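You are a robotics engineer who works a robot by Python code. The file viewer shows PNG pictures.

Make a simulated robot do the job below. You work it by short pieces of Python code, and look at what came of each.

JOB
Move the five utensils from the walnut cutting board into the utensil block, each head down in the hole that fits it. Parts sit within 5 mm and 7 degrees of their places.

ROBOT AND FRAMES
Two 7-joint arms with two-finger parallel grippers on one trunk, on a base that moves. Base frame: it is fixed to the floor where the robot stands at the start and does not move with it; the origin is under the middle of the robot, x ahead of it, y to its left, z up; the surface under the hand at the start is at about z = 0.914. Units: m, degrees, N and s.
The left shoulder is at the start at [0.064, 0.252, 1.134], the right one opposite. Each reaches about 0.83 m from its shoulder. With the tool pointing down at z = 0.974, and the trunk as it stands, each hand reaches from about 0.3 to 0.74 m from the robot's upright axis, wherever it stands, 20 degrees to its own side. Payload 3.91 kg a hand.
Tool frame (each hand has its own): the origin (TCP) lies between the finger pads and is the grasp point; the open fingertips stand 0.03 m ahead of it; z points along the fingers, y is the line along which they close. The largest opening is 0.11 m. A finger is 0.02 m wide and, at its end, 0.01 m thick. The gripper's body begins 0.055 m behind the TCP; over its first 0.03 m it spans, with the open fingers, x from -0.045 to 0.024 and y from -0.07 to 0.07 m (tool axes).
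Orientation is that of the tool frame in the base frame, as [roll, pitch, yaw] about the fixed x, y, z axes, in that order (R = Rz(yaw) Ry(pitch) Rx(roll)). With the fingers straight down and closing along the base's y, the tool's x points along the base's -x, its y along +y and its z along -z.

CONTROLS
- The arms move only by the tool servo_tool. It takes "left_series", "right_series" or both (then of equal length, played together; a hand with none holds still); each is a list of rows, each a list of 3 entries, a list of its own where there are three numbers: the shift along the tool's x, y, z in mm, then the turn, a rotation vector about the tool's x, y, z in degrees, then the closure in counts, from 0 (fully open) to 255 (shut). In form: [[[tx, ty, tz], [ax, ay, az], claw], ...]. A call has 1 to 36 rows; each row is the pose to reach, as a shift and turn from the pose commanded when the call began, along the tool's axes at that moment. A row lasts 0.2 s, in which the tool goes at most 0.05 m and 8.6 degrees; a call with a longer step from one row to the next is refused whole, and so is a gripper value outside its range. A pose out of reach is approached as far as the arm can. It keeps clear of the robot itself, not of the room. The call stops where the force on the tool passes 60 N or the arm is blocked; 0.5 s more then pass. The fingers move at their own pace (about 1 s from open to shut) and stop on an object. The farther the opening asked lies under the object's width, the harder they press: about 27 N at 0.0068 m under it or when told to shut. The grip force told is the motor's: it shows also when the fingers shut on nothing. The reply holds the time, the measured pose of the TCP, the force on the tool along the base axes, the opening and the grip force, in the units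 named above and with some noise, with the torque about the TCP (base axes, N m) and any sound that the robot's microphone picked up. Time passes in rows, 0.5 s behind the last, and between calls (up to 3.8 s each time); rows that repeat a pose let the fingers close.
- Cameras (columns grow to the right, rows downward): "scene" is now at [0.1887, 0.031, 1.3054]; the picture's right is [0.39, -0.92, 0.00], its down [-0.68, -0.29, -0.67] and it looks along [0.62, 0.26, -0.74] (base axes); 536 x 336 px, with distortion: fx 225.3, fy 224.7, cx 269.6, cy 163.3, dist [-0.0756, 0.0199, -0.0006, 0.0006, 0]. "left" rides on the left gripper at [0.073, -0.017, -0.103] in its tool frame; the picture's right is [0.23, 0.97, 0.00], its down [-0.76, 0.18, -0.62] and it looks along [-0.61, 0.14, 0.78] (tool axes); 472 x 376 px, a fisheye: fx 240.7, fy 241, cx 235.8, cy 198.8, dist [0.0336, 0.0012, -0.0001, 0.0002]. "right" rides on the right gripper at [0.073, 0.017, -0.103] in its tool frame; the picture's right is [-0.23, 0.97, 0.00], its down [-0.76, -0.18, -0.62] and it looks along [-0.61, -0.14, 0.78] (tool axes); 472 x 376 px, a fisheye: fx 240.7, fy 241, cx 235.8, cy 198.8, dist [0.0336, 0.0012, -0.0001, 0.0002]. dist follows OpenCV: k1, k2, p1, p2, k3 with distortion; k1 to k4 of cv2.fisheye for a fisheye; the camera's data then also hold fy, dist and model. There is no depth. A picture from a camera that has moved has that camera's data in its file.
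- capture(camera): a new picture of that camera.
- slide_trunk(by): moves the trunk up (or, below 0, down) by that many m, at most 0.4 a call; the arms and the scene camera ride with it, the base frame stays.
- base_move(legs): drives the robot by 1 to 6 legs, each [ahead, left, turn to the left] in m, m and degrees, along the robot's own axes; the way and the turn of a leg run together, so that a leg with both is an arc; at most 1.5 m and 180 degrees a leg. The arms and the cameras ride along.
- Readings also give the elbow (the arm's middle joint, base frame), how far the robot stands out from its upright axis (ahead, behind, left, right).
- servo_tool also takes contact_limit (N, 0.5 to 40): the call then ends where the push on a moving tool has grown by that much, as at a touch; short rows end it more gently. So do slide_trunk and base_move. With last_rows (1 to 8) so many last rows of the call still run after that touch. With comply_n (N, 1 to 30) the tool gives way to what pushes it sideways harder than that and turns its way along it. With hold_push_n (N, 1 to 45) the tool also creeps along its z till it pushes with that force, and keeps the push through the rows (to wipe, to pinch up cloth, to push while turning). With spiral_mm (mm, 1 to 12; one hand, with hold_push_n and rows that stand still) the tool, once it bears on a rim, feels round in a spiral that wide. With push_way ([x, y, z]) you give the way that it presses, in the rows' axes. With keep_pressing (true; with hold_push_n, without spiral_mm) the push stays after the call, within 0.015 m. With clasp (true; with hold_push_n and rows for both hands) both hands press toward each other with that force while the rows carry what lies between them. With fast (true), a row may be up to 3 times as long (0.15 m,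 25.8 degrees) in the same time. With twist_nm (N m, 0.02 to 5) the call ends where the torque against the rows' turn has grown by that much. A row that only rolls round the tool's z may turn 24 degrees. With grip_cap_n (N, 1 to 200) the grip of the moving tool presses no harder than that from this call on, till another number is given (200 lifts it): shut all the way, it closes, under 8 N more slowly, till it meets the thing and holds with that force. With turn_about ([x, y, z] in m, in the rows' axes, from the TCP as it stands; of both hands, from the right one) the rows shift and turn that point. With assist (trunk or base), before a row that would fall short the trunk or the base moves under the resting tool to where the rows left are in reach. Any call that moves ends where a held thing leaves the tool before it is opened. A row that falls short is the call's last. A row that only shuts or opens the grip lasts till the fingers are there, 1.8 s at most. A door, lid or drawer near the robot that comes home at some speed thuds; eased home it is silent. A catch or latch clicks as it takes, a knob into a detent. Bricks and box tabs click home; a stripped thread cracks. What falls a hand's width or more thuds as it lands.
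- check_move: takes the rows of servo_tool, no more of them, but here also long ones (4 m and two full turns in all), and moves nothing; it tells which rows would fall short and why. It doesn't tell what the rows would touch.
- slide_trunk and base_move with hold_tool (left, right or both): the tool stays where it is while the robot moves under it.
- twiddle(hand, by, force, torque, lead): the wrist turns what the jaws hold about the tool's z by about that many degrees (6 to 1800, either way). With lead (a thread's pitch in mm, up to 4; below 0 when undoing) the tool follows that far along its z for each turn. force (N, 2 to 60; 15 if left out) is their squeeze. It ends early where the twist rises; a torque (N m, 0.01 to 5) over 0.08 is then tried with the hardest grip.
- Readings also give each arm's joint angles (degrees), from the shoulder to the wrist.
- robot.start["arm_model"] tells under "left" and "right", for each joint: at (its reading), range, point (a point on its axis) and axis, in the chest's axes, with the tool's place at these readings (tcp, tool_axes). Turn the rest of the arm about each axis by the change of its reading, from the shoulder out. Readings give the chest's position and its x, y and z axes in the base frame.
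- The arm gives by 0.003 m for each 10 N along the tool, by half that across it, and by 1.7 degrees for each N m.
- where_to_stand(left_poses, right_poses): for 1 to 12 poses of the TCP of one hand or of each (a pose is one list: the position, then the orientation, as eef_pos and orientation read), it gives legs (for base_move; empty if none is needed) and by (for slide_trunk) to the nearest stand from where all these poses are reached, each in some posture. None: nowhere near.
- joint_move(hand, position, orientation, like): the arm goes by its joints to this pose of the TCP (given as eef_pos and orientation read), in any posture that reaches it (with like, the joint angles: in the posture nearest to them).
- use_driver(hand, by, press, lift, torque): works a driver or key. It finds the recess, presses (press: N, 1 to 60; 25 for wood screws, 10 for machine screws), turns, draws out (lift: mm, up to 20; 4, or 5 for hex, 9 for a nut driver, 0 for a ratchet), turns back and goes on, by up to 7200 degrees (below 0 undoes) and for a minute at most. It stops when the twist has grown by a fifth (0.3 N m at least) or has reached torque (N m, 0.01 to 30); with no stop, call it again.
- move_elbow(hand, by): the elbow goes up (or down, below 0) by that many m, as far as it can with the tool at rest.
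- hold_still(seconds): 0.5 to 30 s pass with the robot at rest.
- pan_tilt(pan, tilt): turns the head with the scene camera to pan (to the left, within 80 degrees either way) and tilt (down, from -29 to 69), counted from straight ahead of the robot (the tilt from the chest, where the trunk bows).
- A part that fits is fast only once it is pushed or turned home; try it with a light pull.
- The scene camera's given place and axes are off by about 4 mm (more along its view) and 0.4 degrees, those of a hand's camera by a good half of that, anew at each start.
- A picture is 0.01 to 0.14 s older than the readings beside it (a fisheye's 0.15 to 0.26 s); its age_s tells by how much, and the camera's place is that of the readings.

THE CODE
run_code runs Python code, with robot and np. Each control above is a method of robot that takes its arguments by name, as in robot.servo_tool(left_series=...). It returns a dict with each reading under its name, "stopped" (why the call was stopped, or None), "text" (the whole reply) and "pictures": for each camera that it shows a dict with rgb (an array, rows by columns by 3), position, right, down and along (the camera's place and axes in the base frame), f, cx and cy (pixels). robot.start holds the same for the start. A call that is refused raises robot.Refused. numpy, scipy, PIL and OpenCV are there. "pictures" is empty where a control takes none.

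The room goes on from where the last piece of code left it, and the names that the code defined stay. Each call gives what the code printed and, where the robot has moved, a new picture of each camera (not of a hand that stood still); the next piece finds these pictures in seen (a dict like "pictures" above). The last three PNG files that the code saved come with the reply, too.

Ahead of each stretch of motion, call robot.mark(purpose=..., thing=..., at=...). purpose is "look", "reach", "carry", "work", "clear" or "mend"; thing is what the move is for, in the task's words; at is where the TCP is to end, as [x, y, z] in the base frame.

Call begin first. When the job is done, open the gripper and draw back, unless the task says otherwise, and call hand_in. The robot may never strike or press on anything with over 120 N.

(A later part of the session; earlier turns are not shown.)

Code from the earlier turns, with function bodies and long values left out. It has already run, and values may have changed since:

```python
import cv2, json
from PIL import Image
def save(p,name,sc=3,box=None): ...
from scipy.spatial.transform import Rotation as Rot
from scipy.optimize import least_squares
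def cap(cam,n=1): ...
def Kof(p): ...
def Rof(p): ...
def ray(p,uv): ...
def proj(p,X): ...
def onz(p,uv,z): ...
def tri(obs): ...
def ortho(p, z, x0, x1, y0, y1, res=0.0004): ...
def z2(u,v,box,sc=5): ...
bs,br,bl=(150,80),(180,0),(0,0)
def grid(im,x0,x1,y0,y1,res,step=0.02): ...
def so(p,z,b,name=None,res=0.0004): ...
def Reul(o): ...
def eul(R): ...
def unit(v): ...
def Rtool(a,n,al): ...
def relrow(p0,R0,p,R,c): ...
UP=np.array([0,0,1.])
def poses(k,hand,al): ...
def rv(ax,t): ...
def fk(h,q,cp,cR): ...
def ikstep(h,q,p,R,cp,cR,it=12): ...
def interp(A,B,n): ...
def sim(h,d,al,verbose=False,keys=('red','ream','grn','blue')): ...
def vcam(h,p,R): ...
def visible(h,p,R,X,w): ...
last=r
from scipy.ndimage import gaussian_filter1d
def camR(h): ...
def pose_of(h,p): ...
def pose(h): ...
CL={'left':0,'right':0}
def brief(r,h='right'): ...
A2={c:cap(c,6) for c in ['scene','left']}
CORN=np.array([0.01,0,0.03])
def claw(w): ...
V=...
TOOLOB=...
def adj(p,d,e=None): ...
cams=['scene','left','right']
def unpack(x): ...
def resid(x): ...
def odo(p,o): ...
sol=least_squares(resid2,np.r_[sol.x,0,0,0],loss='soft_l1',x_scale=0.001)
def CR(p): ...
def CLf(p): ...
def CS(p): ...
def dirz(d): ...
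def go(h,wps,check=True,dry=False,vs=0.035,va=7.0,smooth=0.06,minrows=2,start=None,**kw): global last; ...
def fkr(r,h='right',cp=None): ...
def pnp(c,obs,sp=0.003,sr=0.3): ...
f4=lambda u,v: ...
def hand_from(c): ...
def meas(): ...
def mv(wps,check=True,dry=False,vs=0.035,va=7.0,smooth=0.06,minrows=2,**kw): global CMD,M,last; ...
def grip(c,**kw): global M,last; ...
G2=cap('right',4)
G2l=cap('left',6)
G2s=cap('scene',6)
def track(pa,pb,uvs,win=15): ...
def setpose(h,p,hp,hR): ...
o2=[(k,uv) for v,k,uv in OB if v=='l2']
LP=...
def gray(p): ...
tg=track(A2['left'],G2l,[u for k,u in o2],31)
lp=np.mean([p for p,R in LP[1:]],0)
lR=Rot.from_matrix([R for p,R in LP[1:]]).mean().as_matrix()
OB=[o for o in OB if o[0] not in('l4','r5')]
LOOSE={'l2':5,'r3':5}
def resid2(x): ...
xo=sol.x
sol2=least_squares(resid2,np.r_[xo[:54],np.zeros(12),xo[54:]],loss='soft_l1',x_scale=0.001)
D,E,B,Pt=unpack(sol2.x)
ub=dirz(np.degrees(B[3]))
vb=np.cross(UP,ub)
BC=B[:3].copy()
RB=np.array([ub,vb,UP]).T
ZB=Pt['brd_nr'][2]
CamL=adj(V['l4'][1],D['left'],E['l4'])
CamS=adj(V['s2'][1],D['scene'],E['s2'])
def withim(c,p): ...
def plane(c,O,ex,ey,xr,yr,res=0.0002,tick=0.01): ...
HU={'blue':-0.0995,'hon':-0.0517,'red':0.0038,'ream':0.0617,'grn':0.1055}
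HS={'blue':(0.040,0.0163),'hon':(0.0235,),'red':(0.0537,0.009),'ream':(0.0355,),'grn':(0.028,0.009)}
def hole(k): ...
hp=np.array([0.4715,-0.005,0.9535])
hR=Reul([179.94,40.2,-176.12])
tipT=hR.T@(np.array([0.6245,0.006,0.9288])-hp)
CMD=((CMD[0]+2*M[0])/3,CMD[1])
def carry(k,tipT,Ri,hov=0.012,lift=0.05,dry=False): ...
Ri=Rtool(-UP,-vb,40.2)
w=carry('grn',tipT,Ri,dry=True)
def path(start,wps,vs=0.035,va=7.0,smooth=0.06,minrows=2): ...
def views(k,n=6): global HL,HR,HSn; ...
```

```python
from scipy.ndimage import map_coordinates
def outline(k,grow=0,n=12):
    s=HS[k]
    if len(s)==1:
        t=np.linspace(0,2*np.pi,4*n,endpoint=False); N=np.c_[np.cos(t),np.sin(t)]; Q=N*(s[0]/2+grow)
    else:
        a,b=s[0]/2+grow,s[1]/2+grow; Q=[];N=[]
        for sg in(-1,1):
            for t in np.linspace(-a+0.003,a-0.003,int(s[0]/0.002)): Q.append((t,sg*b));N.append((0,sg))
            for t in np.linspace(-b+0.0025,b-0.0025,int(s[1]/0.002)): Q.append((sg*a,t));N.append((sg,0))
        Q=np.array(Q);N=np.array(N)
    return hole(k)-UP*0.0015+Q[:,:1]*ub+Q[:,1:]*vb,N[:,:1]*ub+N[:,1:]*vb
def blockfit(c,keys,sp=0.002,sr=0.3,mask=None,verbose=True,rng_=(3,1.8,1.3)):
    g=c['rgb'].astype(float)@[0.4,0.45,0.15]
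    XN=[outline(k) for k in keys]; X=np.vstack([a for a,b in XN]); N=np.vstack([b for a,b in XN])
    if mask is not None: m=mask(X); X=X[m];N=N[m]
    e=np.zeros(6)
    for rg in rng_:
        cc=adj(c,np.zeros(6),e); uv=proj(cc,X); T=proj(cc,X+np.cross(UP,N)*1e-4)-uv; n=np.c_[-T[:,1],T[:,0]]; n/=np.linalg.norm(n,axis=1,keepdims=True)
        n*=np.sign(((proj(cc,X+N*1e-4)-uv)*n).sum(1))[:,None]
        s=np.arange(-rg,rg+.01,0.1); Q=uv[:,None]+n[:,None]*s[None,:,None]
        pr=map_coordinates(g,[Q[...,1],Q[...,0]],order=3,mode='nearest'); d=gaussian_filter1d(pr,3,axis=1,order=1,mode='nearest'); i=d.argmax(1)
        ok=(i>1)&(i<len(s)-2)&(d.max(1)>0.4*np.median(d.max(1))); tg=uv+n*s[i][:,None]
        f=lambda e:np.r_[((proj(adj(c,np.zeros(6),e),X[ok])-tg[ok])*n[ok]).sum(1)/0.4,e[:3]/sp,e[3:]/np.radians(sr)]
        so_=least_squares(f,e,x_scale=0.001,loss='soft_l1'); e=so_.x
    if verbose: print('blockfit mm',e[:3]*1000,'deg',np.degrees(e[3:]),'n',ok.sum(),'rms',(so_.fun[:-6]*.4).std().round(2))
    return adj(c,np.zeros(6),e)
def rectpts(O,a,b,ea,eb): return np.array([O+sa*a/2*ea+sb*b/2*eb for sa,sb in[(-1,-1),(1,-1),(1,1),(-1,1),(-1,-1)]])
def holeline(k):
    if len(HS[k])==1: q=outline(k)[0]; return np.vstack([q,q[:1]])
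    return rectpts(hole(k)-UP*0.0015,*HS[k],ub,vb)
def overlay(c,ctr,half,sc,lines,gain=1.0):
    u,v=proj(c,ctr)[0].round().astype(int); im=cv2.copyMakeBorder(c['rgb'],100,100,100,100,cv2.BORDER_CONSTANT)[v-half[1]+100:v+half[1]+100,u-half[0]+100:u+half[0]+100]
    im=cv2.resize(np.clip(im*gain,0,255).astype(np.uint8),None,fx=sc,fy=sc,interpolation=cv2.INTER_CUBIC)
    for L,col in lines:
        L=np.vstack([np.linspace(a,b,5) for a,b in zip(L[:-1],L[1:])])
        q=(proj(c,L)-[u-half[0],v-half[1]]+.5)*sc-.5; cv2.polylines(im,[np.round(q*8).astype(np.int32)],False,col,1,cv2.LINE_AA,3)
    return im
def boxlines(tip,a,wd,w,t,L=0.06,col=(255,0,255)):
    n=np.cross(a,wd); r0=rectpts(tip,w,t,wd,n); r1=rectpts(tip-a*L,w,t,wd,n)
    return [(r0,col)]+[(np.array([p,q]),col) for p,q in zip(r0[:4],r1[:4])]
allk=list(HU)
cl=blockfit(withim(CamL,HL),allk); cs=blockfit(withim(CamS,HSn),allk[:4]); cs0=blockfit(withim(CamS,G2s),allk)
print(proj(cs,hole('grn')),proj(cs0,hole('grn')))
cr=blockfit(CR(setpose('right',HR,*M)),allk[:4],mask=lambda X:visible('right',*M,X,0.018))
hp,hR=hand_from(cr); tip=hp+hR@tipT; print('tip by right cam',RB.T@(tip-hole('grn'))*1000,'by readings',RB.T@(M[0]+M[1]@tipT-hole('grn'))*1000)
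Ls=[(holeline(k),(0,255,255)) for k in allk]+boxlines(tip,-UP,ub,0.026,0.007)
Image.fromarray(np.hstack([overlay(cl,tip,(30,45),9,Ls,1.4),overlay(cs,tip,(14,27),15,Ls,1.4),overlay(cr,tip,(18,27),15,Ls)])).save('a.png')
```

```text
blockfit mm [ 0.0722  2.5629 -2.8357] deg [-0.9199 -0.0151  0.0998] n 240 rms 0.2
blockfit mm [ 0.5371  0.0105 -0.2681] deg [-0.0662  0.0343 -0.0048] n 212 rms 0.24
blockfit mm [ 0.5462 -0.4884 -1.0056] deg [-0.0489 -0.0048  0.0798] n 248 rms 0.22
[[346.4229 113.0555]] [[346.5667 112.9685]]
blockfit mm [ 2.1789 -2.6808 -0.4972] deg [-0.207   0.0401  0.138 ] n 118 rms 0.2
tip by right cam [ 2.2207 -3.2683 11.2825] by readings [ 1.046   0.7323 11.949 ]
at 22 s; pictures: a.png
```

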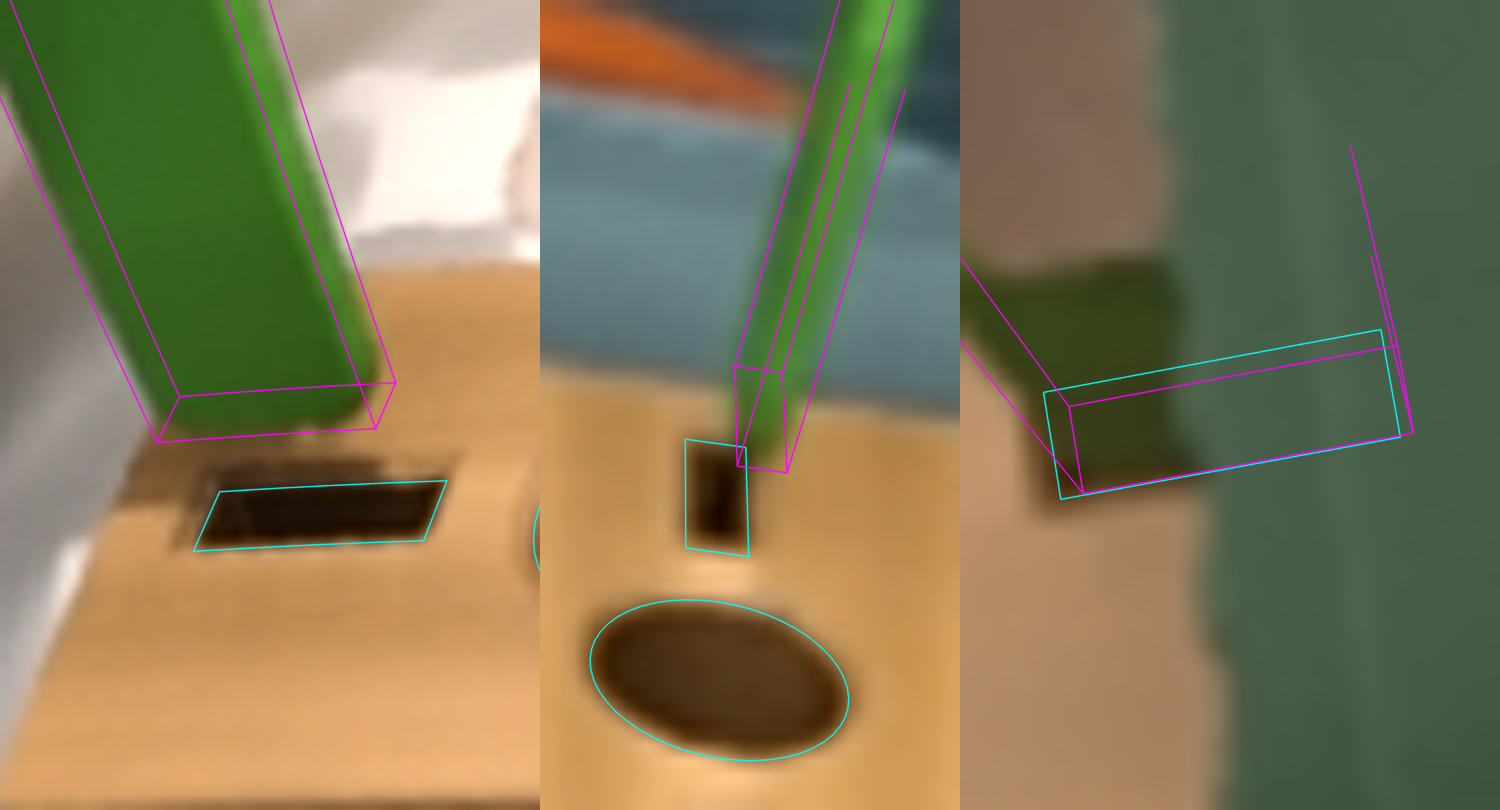

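```python
def rows_to(ps,claws=None,check=True,**kw):
    global last,CMD,M
    p,R=CMD; claws=claws or [CL['right']]*len(ps); rows=[relrow(p,R,a,b,c) for (a,b),c in zip(ps,claws)]
    if check:
        t=robot.check_move(right_series=rows)['text']
        if not t.startswith('every row'): print(t); return None
    last=robot.servo_tool(right_series=rows,**kw); CL['right']=claws[-1]; brief(last); M=meas()
    print(' rows',len(rows),'meas',M[0],eul(M[1]),'err mm',(M[0]-ps[-1][0])*1000,'F block',RB.T@last['right_force'])
    CMD=ps[-1] if last['stopped'] is None else M
    return last
def insert(off,depths,Rn=None,**kw):
    """off: measured tip (u,v,z) over the hole in mm; depths: tip heights in mm, row by row"""
    global T0
    p,R=CMD; Rn=R if Rn is None else Rn; t=p+R@tipT; T0=t-RB@np.array(off)/1000; ps=[]
    rvec=Rot.from_matrix(Rn@R.T).as_rotvec()
    for i,z in enumerate(depths):
        s=min(1,(i+1)*0.6); Ri_=Rot.from_rotvec(rvec*s).as_matrix()@R
        ps.append((T0+RB@np.array([off[0]*(1-s),off[1]*(1-s),z])/1000-Ri_@tipT,Ri_))
    rows_to(ps,**kw); print('tip',RB.T@(M[0]+M[1]@tipT-T0)*1000)
insert((1.8,-2.6,12),[9,5,2.5,0,-2.5,-5,-9]+list(range(-14,-50,-5)),contact_limit=5)
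views('grn',3)
```

```text
stopped None t 24.9 eef_pos=[0.5958, 0.2869, 1.1111] orientation=[179.7, -49.9, 100.1] force=[-0.1, -0.1, -0.1] ft_torque=[-0.02, -0.02, 0.0] grip_width=0.0172 grasp_force=26.9 joint angles=[122.1, 7.3, -77.5, 39.8, -51.2, 81.4, -66.0] chest [0.0016, 0.271, 1.1436] [-0.0455, 0.2683, 0.0] []
 rows 15 meas [0.5958 0.2868 1.1115] [179.8034 -49.9824 100.0138] err mm [ 1.5828 -0.1988  0.8307] F block [-0.1161 -0.0808 -0.1   ]
tip [  1.9948   0.0098 -48.0888]
crop origin 47 6 scale 8
crop origin 327 77 scale 16
at 25 s; pictures: scene, right, a.png, b.png, c.png
```

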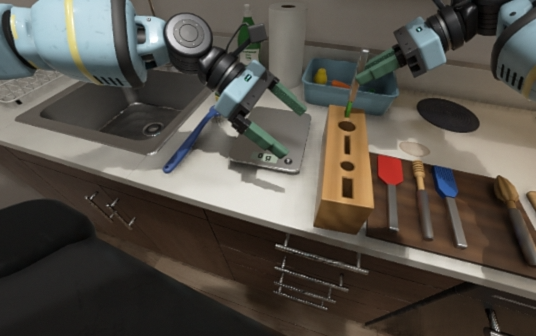

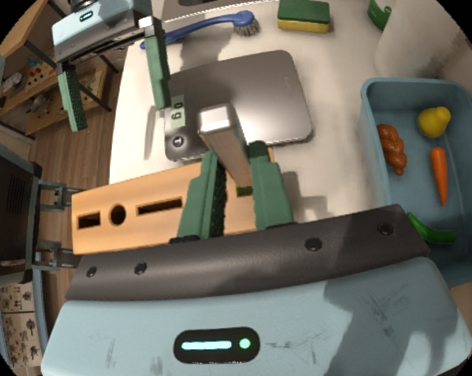

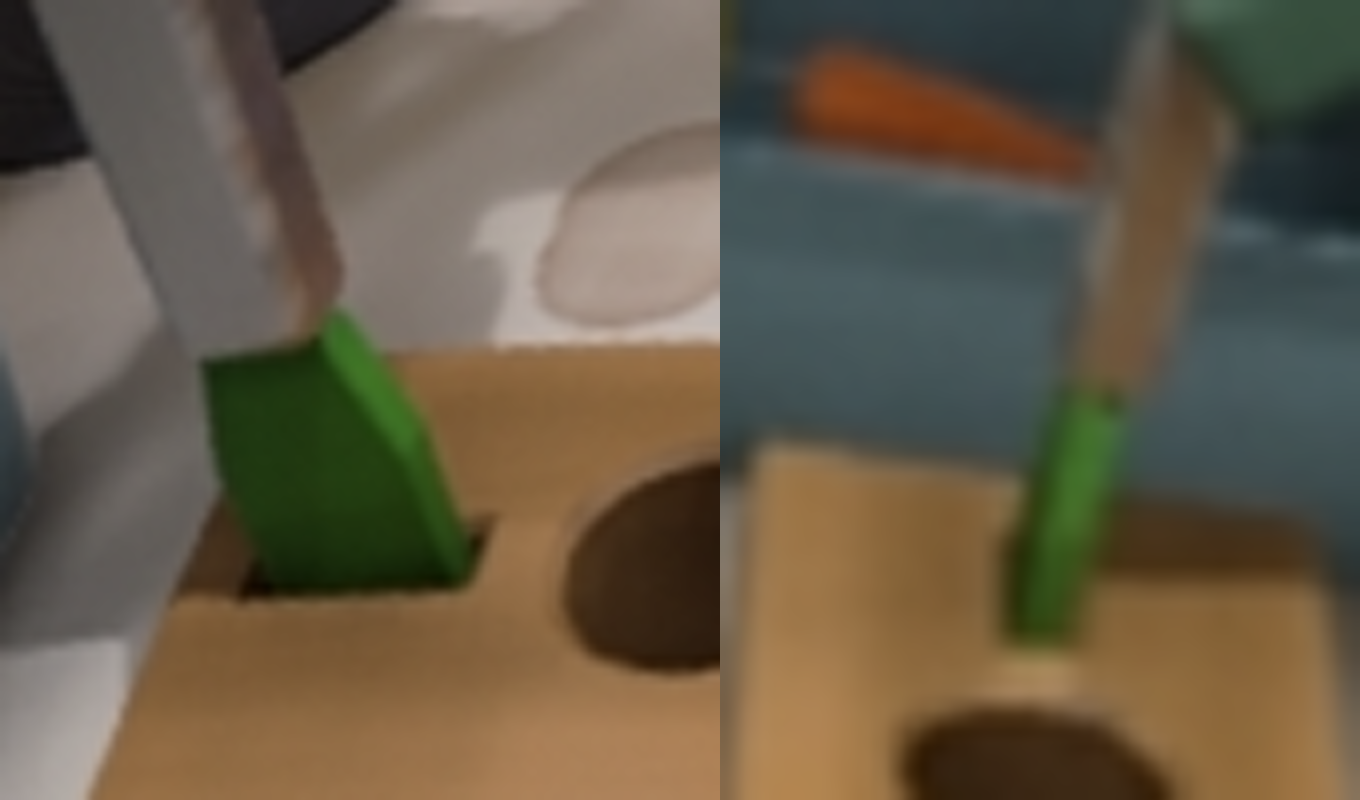

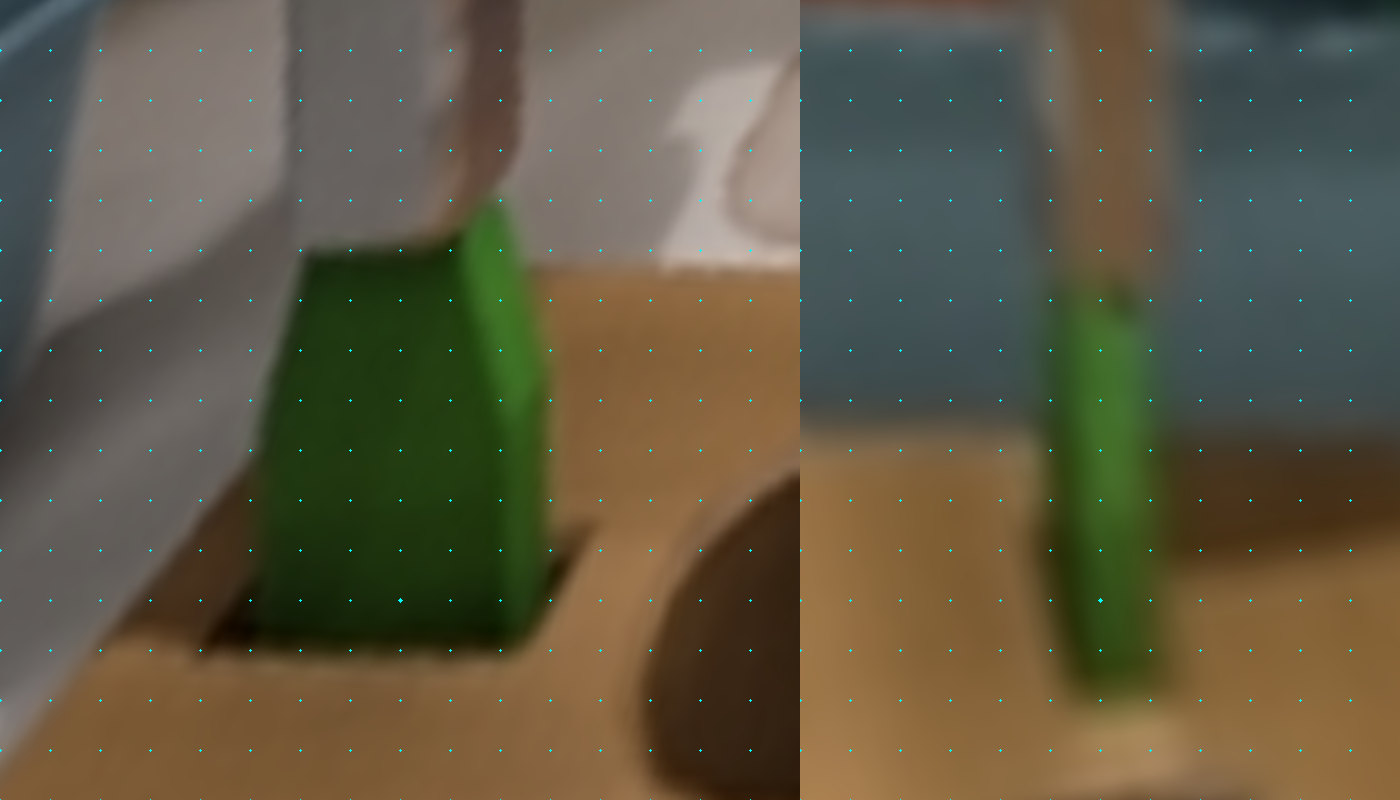

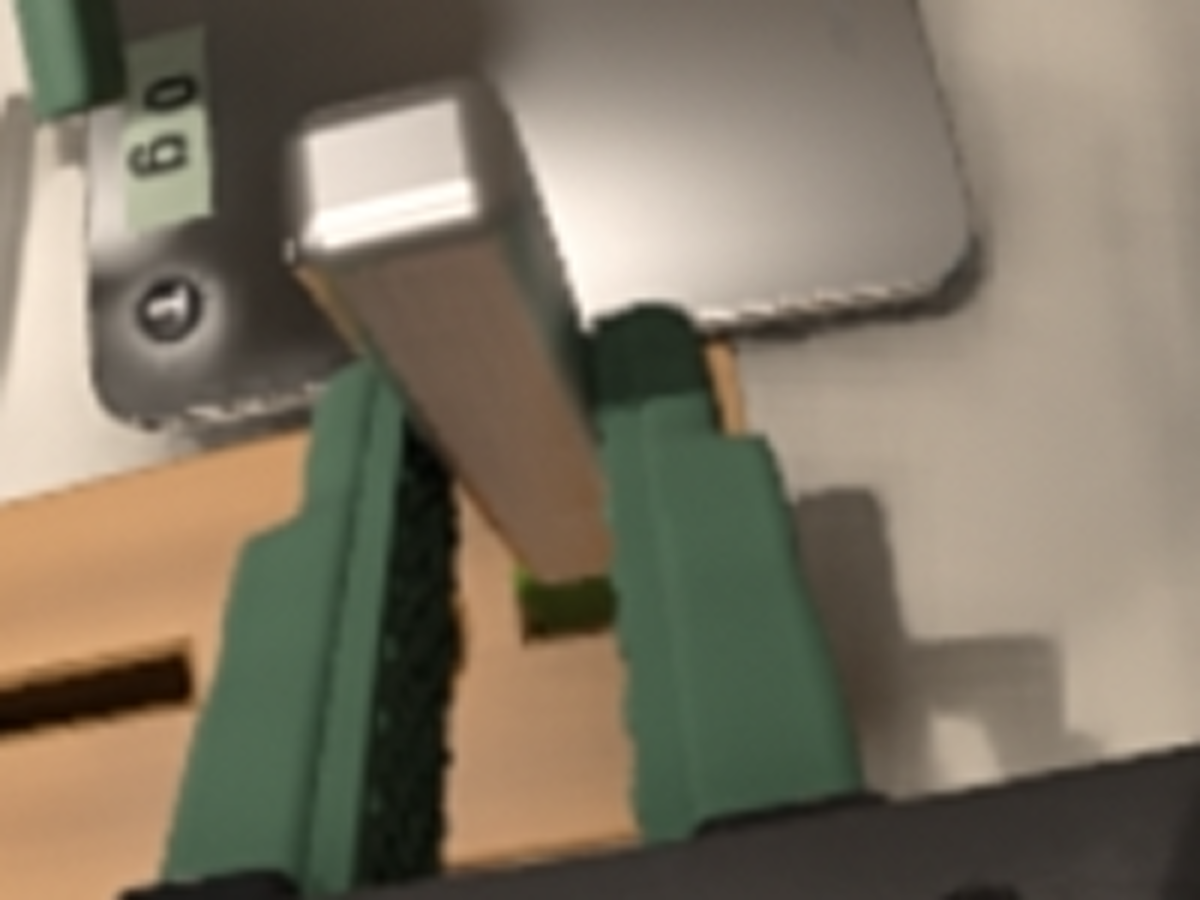

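```python
def deeper(steps,**kw):
    p,R=CMD; rows_to([(p-UP*z/1000,R) for z in np.cumsum(steps)],**kw); print('tip',RB.T@(M[0]+M[1]@tipT-T0)*1000)
deeper([2.5]*16,contact_limit=4)
views('grn',3)
```

```text
stopped stopped in row 12 (right hand): the force on the tool changed by as much as was asked; the commanded pose now lies on the row's line, as far along as the tool got t 27.8 eef_pos=[0.5957, 0.2872, 1.0871] orientation=[179.6, -49.9, 100.1] force=[0.5, 0.4, 0.1] ft_torque=[0.0, 0.0, -0.02] grip_width=0.0172 grasp_force=27.1 joint angles=[119.7, 8.3, -77.7, 42.0, -52.1, 79.4, -66.7] chest [0.0015, 0.271, 1.1435] [-0.0455, 0.2683, 0.0] []
 rows 16 meas [0.5964 0.2868 1.0872] [179.7075 -49.9481 100.1008] err mm [ 2.1234 -0.2038 16.5358] F block [0.5628 0.3055 0.1   ]
tip [  2.6851  -0.1824 -72.3979]
crop origin 47 6 scale 8
crop origin 327 77 scale 16
at 28 s; pictures: scene, right, a.png, b.png, c.png
```

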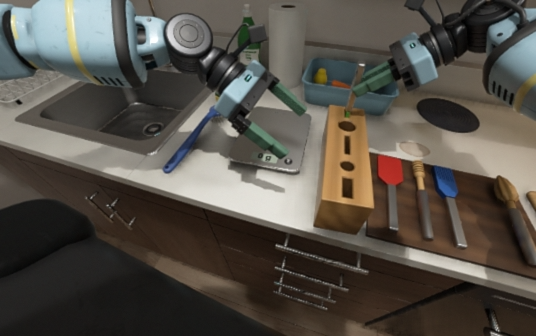

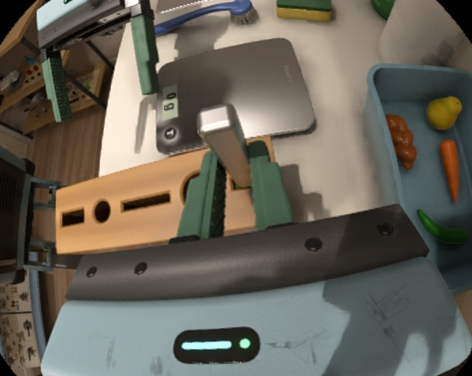

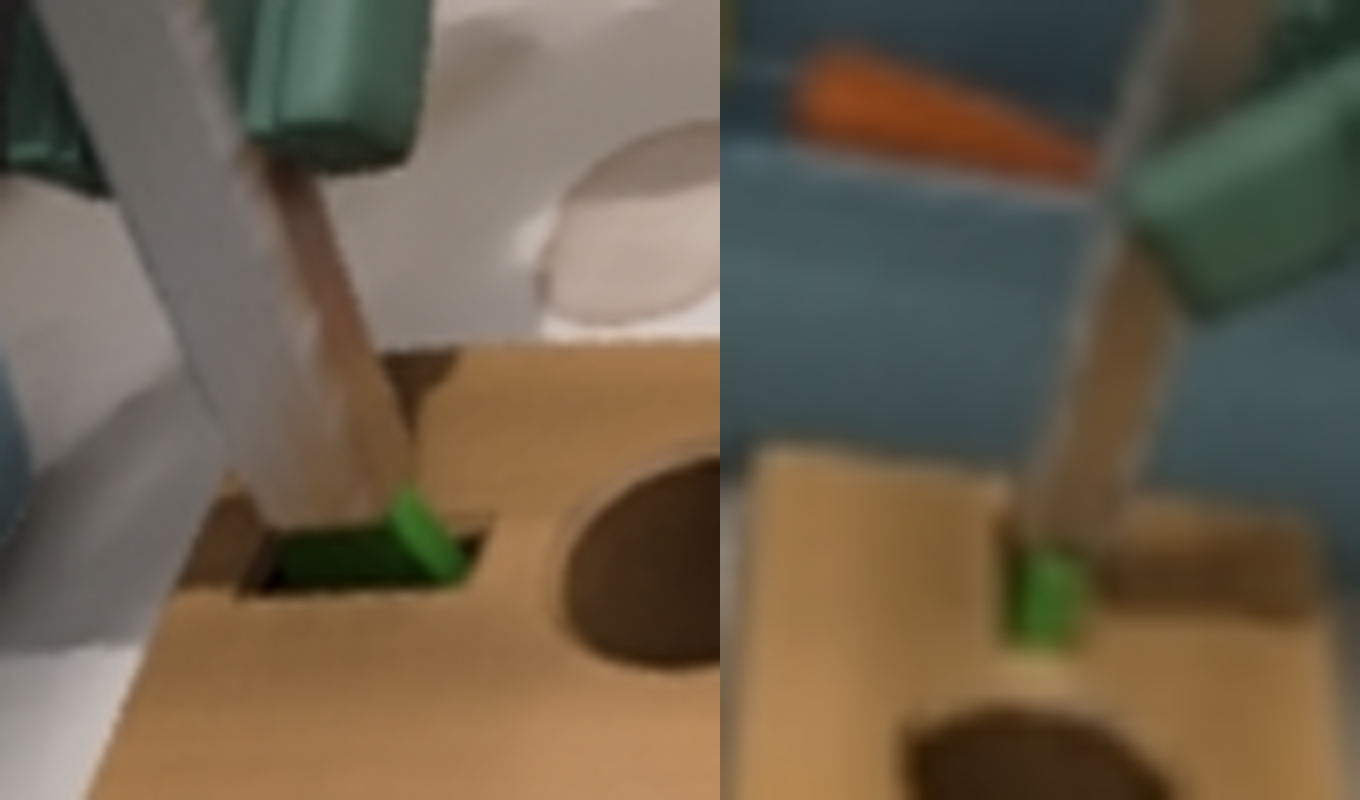

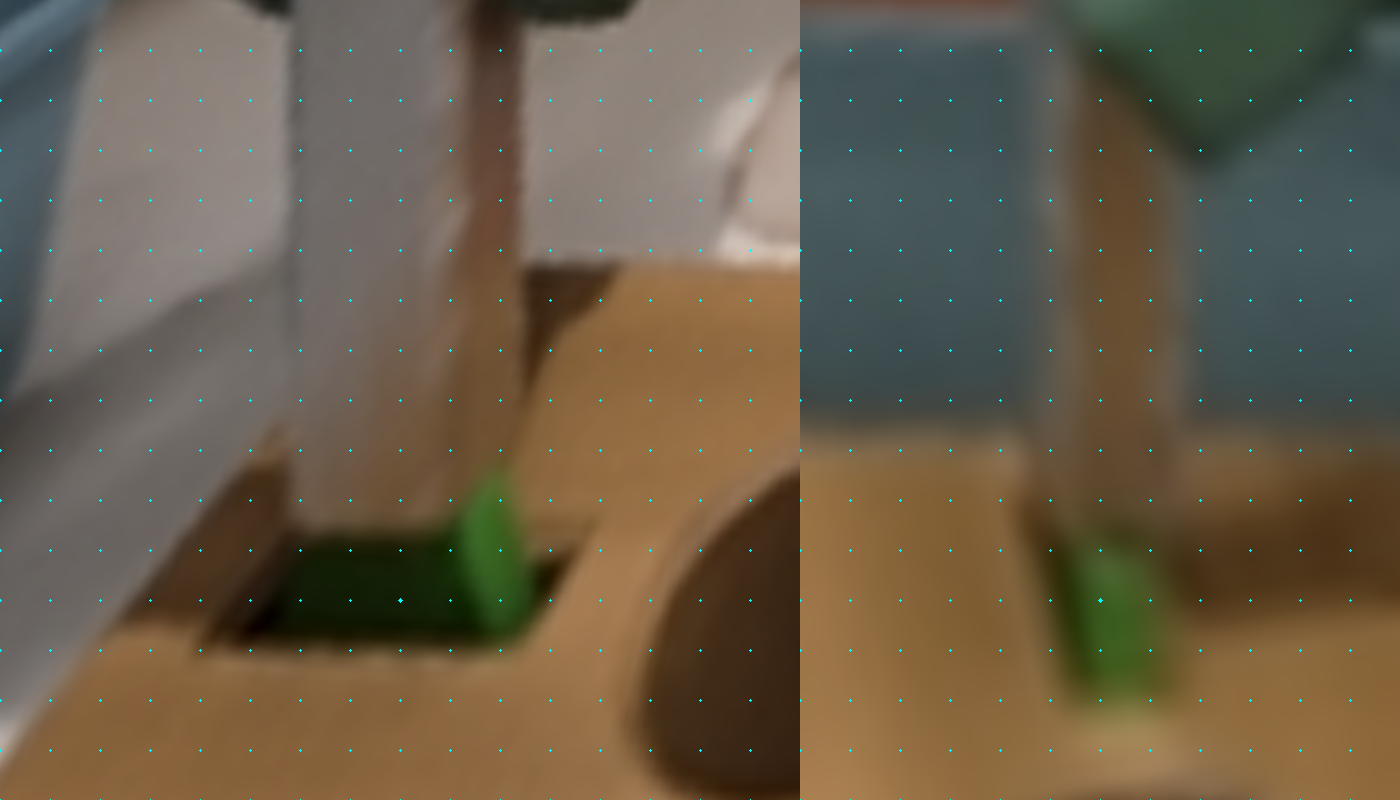

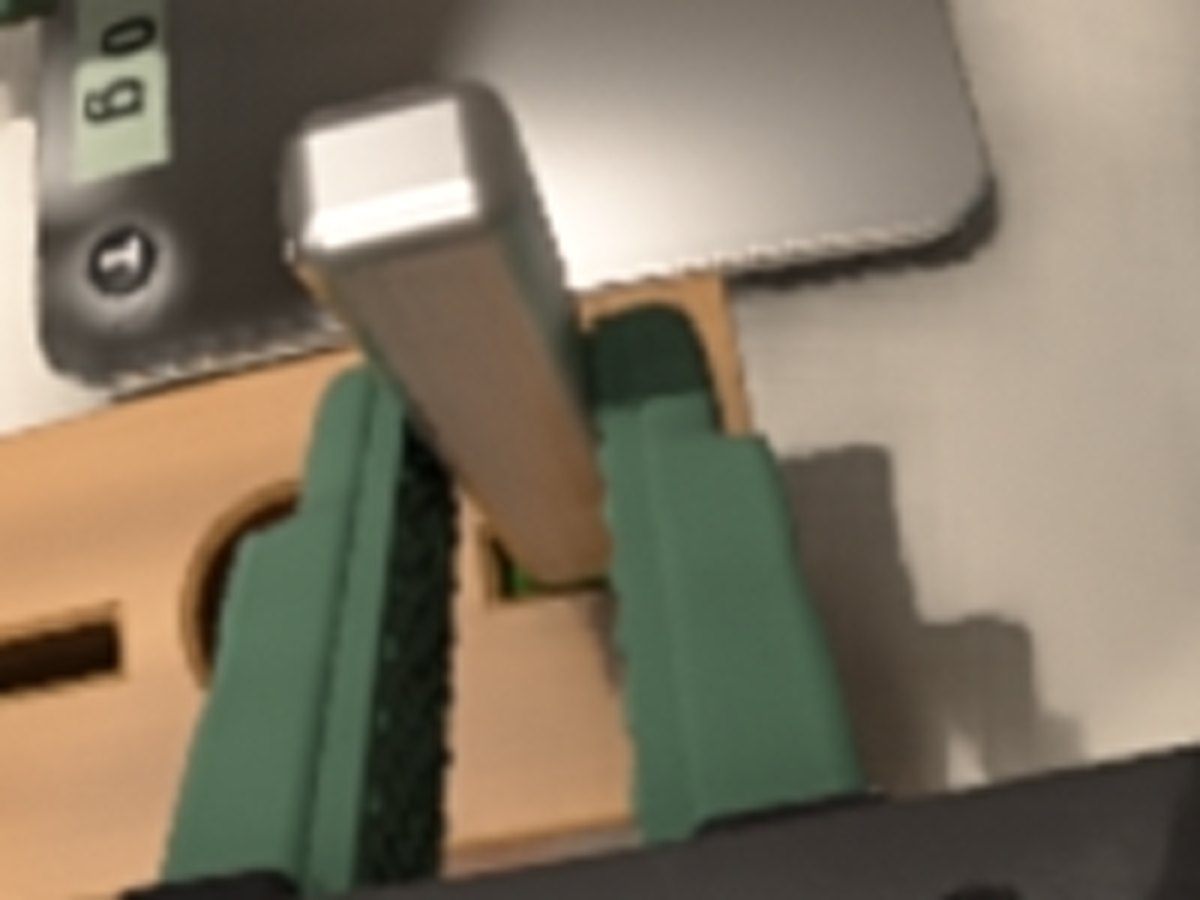

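```python
robot.mark(purpose='work',thing='green spatula',at=list(map(float,CMD[0]-UP*0.002)))
CMD=(CMD[0],Ri)
deeper([1.5,1.5,1.0,0.5])
views('grn',3)
```

```text
stopped None t 28.7 eef_pos=[0.595, 0.2871, 1.0868] orientation=[179.5, -50.1, 100.3] force=[0.7, -1.3, 6.7] ft_torque=[-0.07, -0.03, 0.01] grip_width=0.0172 grasp_force=27.0 joint angles=[119.6, 8.6, -77.7, 42.5, -52.1, 79.0, -66.6] chest [0.0011, 0.2709, 1.1436] [-0.0455, 0.2683, 0.0] []
 rows 4 meas [0.5954 0.2865 1.087 ] [179.4868 -50.1142 100.2638] err mm [-0.9789 -0.3294  4.3624] F block [ 0.4595 -1.4032  6.7   ]
tip [  2.0454   0.1105 -72.4593]
crop origin 47 6 scale 8
crop origin 327 77 scale 16
at 29 s; pictures: scene, a.png, b.png, c.png
```

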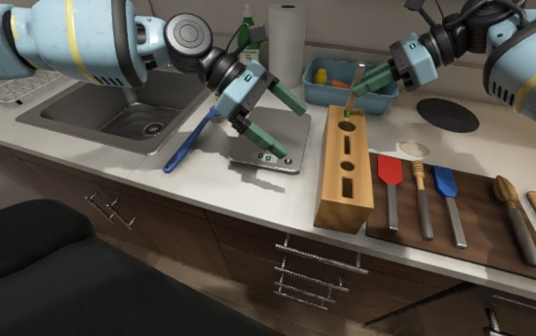

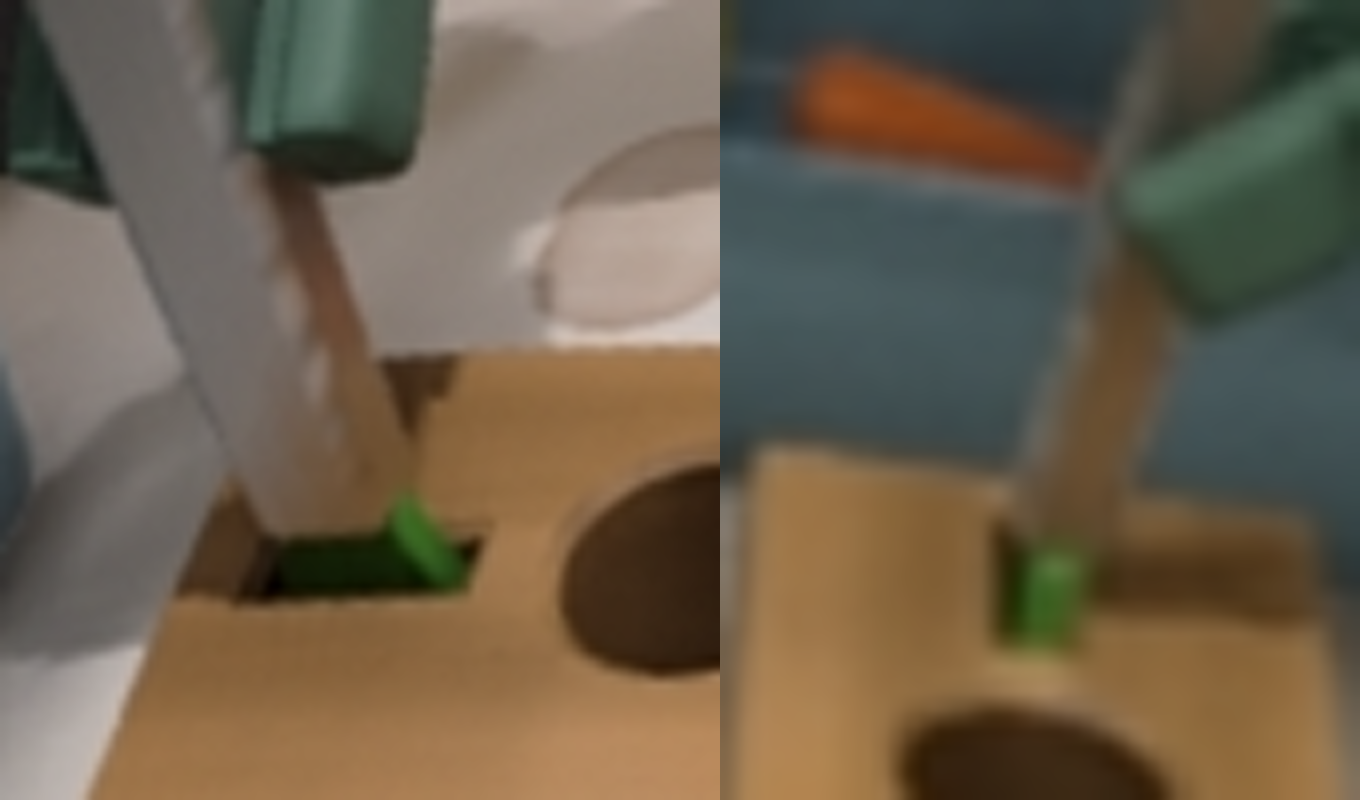

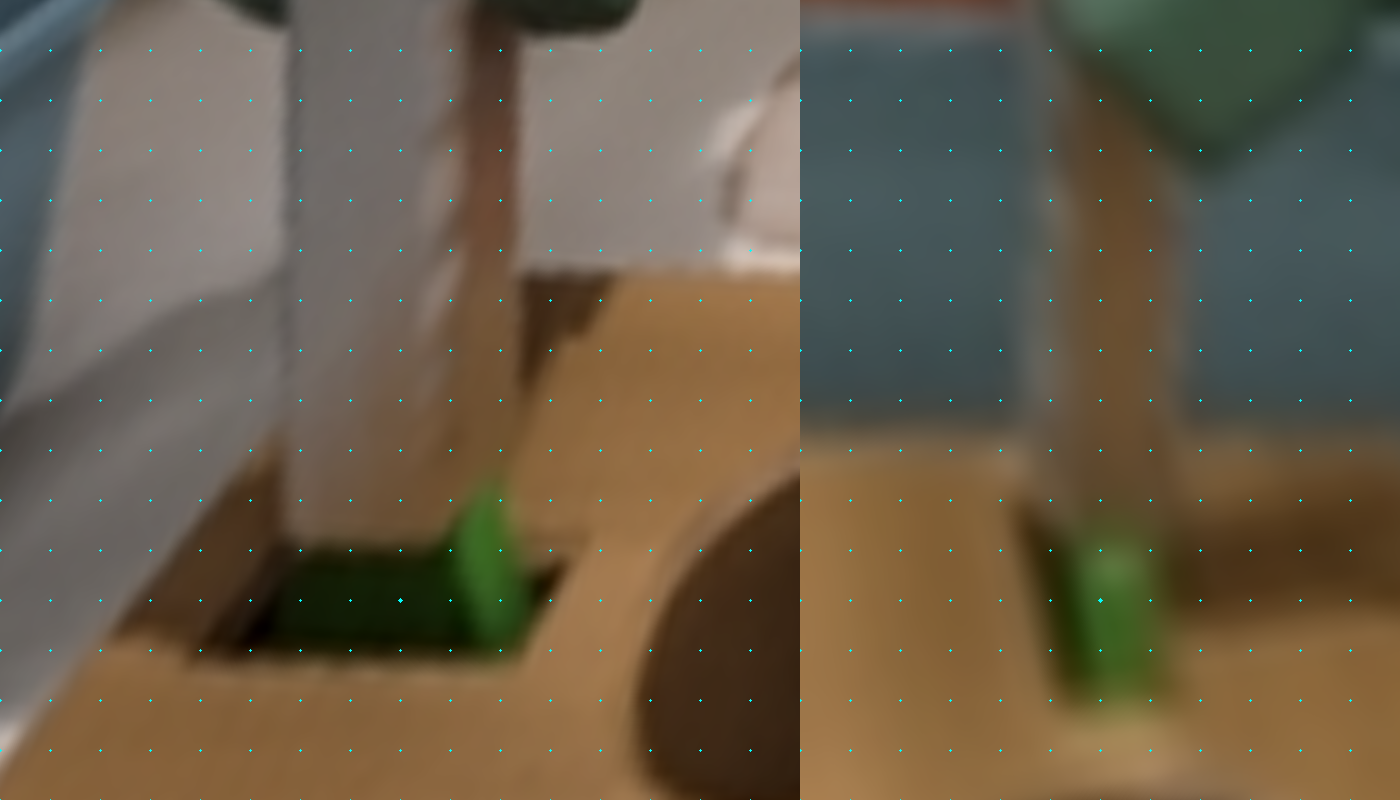

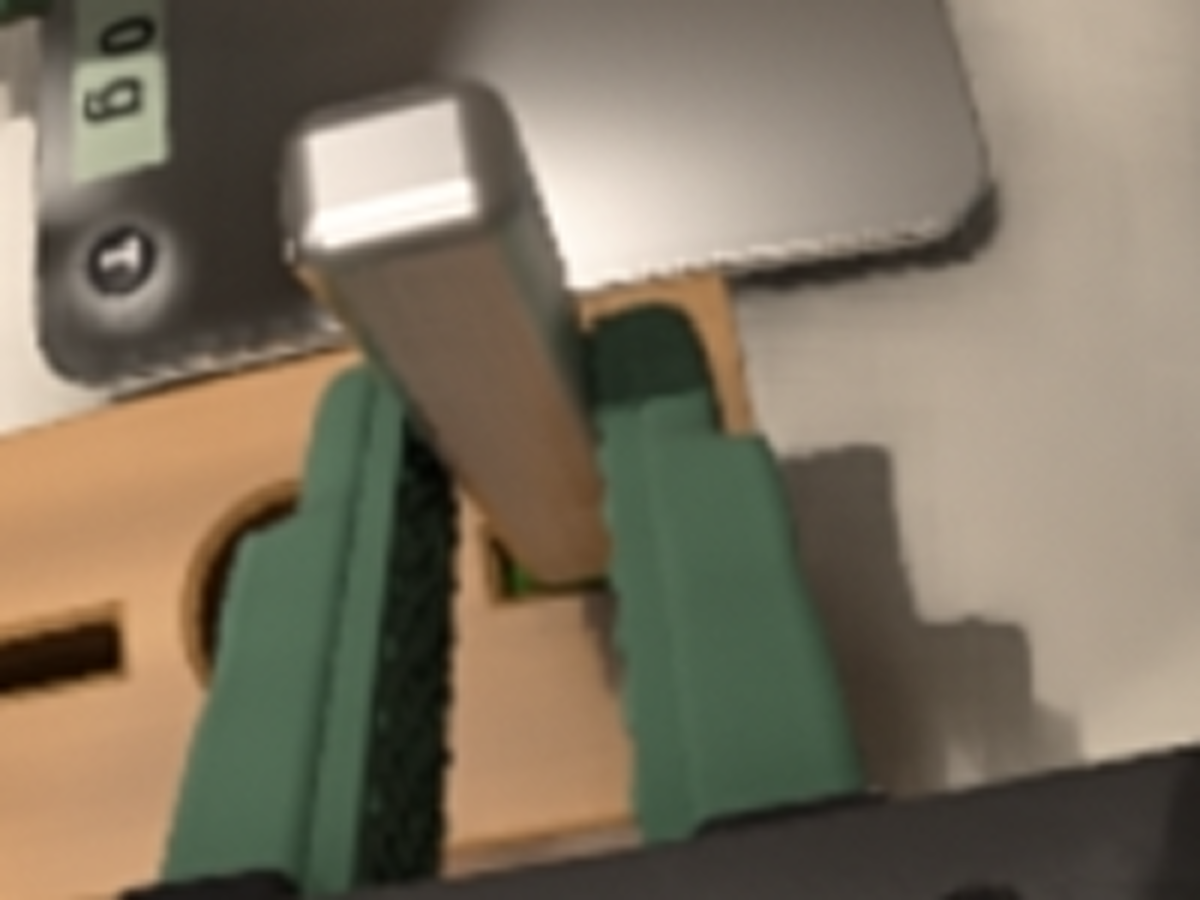

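```python
C={v:adj(odo(p,sol2.x[-3:]) if v[1]=='0' else p,D[c],E[v]) for v,(c,p) in V.items()}
f3=lambda u,v:z2(u,v,(0,0),3)
print('ream end',tri([(C['r3'],f3(403,257)),(C['r5'],f3(254,347)),(C['r0'],z2(170,370,br))]))
print('ream tip',tri([(C['r0'],z2(352,888,br)),(C['s0'],z2(1096,373,bs)),(C['s2'],z2(1192,484,(300,95),6))]))
print('hon end',tri([(C['r3'],z2(1296,157,(170,10),6)),(C['r0'],z2(712,218,br)),(C['l0'],z2(258,209,bl))]))
print('hon tip',tri([(C['l0'],z2(322,703,bl)),(C['s0'],z2(728,315,bs)),(C['s2'],z2(702,402,(300,95),6)),(C['l2'],f3(493,91))]))
Image.fromarray(np.hstack([so(C['r0'],0.934,(0.38,0.63,-0.10,0.0),None,0.00025),so(C['r0'],0.931,(0.38,0.63,0.08,0.16),None,0.00025),so(C['l0'],0.931,(0.38,0.63,0.08,0.16),None,0.00025),so(C['l4'],0.931,(0.38,0.63,0.08,0.16),None,0.00025)])).save('a.png')
Image.fromarray(np.hstack([so(withim(CamS,p),0.934,(0.36,0.66,-0.10,0.22),None,0.0005) for p in (A2['scene'],HSn)])).save('b.png')
```

```text
ream end (array([ 0.4121, -0.0524,  0.9306]), [array([ 0.4, -0.1]), array([1.8, 0.3]), array([-0.6, -0.2])])
ream tip (array([ 0.5989, -0.0351,  0.9426]), [array([0.3, 0.4]), array([-0.1,  0. ]), array([0.2, 0.4])])
hon end (array([0.3957, 0.1128, 0.9305]), [array([-0. ,  1.7]), array([-0.5, -0.5]), array([ 0.4, -0.1])])
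hon tip (array([0.5838, 0.1304, 0.9327]), [array([ 0.6, -1.1]), array([ 0.6, -0.5]), array([-0.4, -0.2]), array([-0.1, -0.6])])
at 29 s; pictures: a.png, b.png
```

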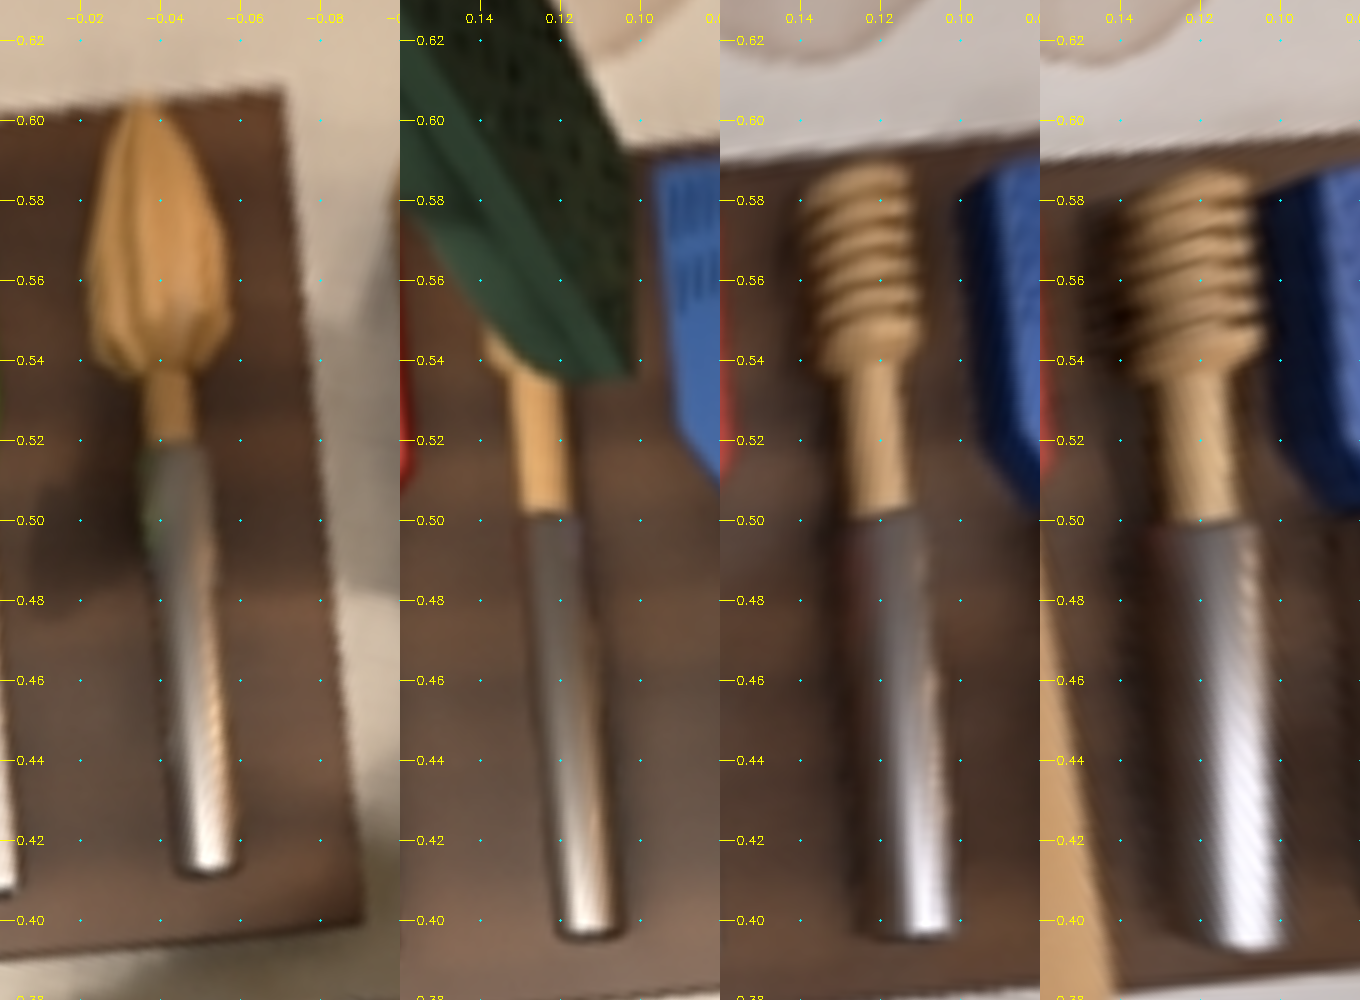

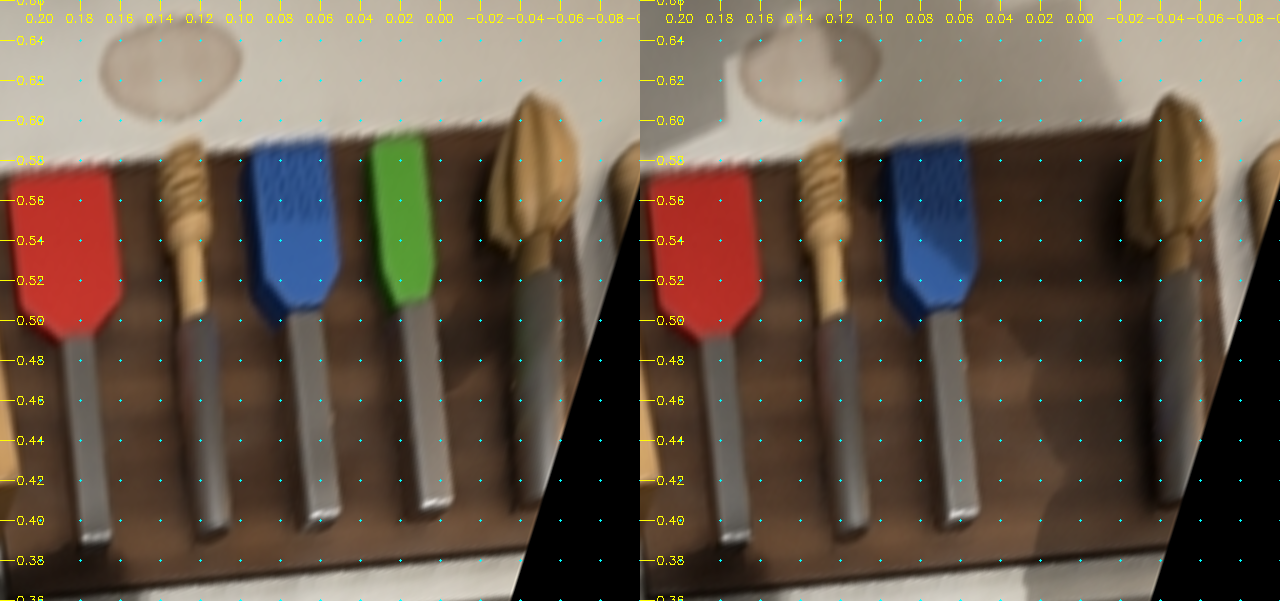

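```python
def release(name,w=0.036,up=0.002,back=0.045):
    p,R=CMD; z=R[:,2]; p1=p+UP*up; d=unit(-z-vb*0.6)
    robot.mark(purpose='clear',thing=name,at=list(map(float,p1+d*back)))
    c=claw(w)
    rows_to([(p+UP*up*.5,R),(p1,R),(p1+d*0.003,R),(p1+d*0.014,R),(p1+d*0.032,R),(p1+d*back,R)],[c]*6)
release('green spatula',up=0.003)
ag=dirz(5.2); Rg=Rtool(ag,UP,41)
pg=np.array([0.412,-0.0522,ZB+0.0025])+ag*0.05-Rg@CORN
robot.mark(purpose='reach',thing='citrus reamer',at=list(map(float,pg)))
mv([(pg+UP*0.065,Rg,claw(0.044)),(pg+UP*0.028,Rg,claw(0.044))],va=7.8)
G0=cap('right',4); G0s=cap('scene',4); save(G0,'a.png',4,(120,0,400,250))
Image.fromarray(np.hstack([so(p,0.934,(0.36,0.66,-0.10,0.12),None,0.0004) for p in (CR(setpose('right',G0,*M)),withim(CamS,G0s))])).save('b.png')
```

```text
stopped None t 30.4 eef_pos=[0.6029, 0.2476, 1.1038] orientation=[-179.8, -50.1, 99.6] force=[0.4, 0.4, 0.2] ft_torque=[0.01, 0.02, 0.0] grip_width=0.0363 grasp_force=0.1 joint angles=[121.1, 11.1, -76.6, 40.2, -51.4, 83.9, -68.3] chest [0.0016, 0.271, 1.1435] [-0.0455, 0.2683, 0.0] []
 rows 6 meas [0.6033 0.2479 1.1043] [-179.8197  -50.0841   99.6799] err mm [-0.2857  1.1352 -0.6159] F block [0.4643 0.3231 0.2   ]
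stopped None t 34.7 eef_pos=[0.448, -0.0478, 0.9803] orientation=[179.6, 40.7, -175.2] force=[-0.3, 0.2, -0.6] ft_torque=[0.02, 0.01, 0.0] grip_width=0.042 grasp_force=0.0 joint angles=[118.2, 76.3, -93.6, 132.0, -125.5, 63.8, -120.4] chest [0.0015, 0.271, 1.144] [-0.0455, 0.2683, 0.0] []
 rows 20 meas [ 0.4483 -0.0479  0.9807] [ 179.6027   40.7249 -175.2234] err mm [-1.3841  0.855  -0.8566] deg [ 0.2754  0.3002 -0.1635]
at 35 s; pictures: scene, right, a.png, b.png
```

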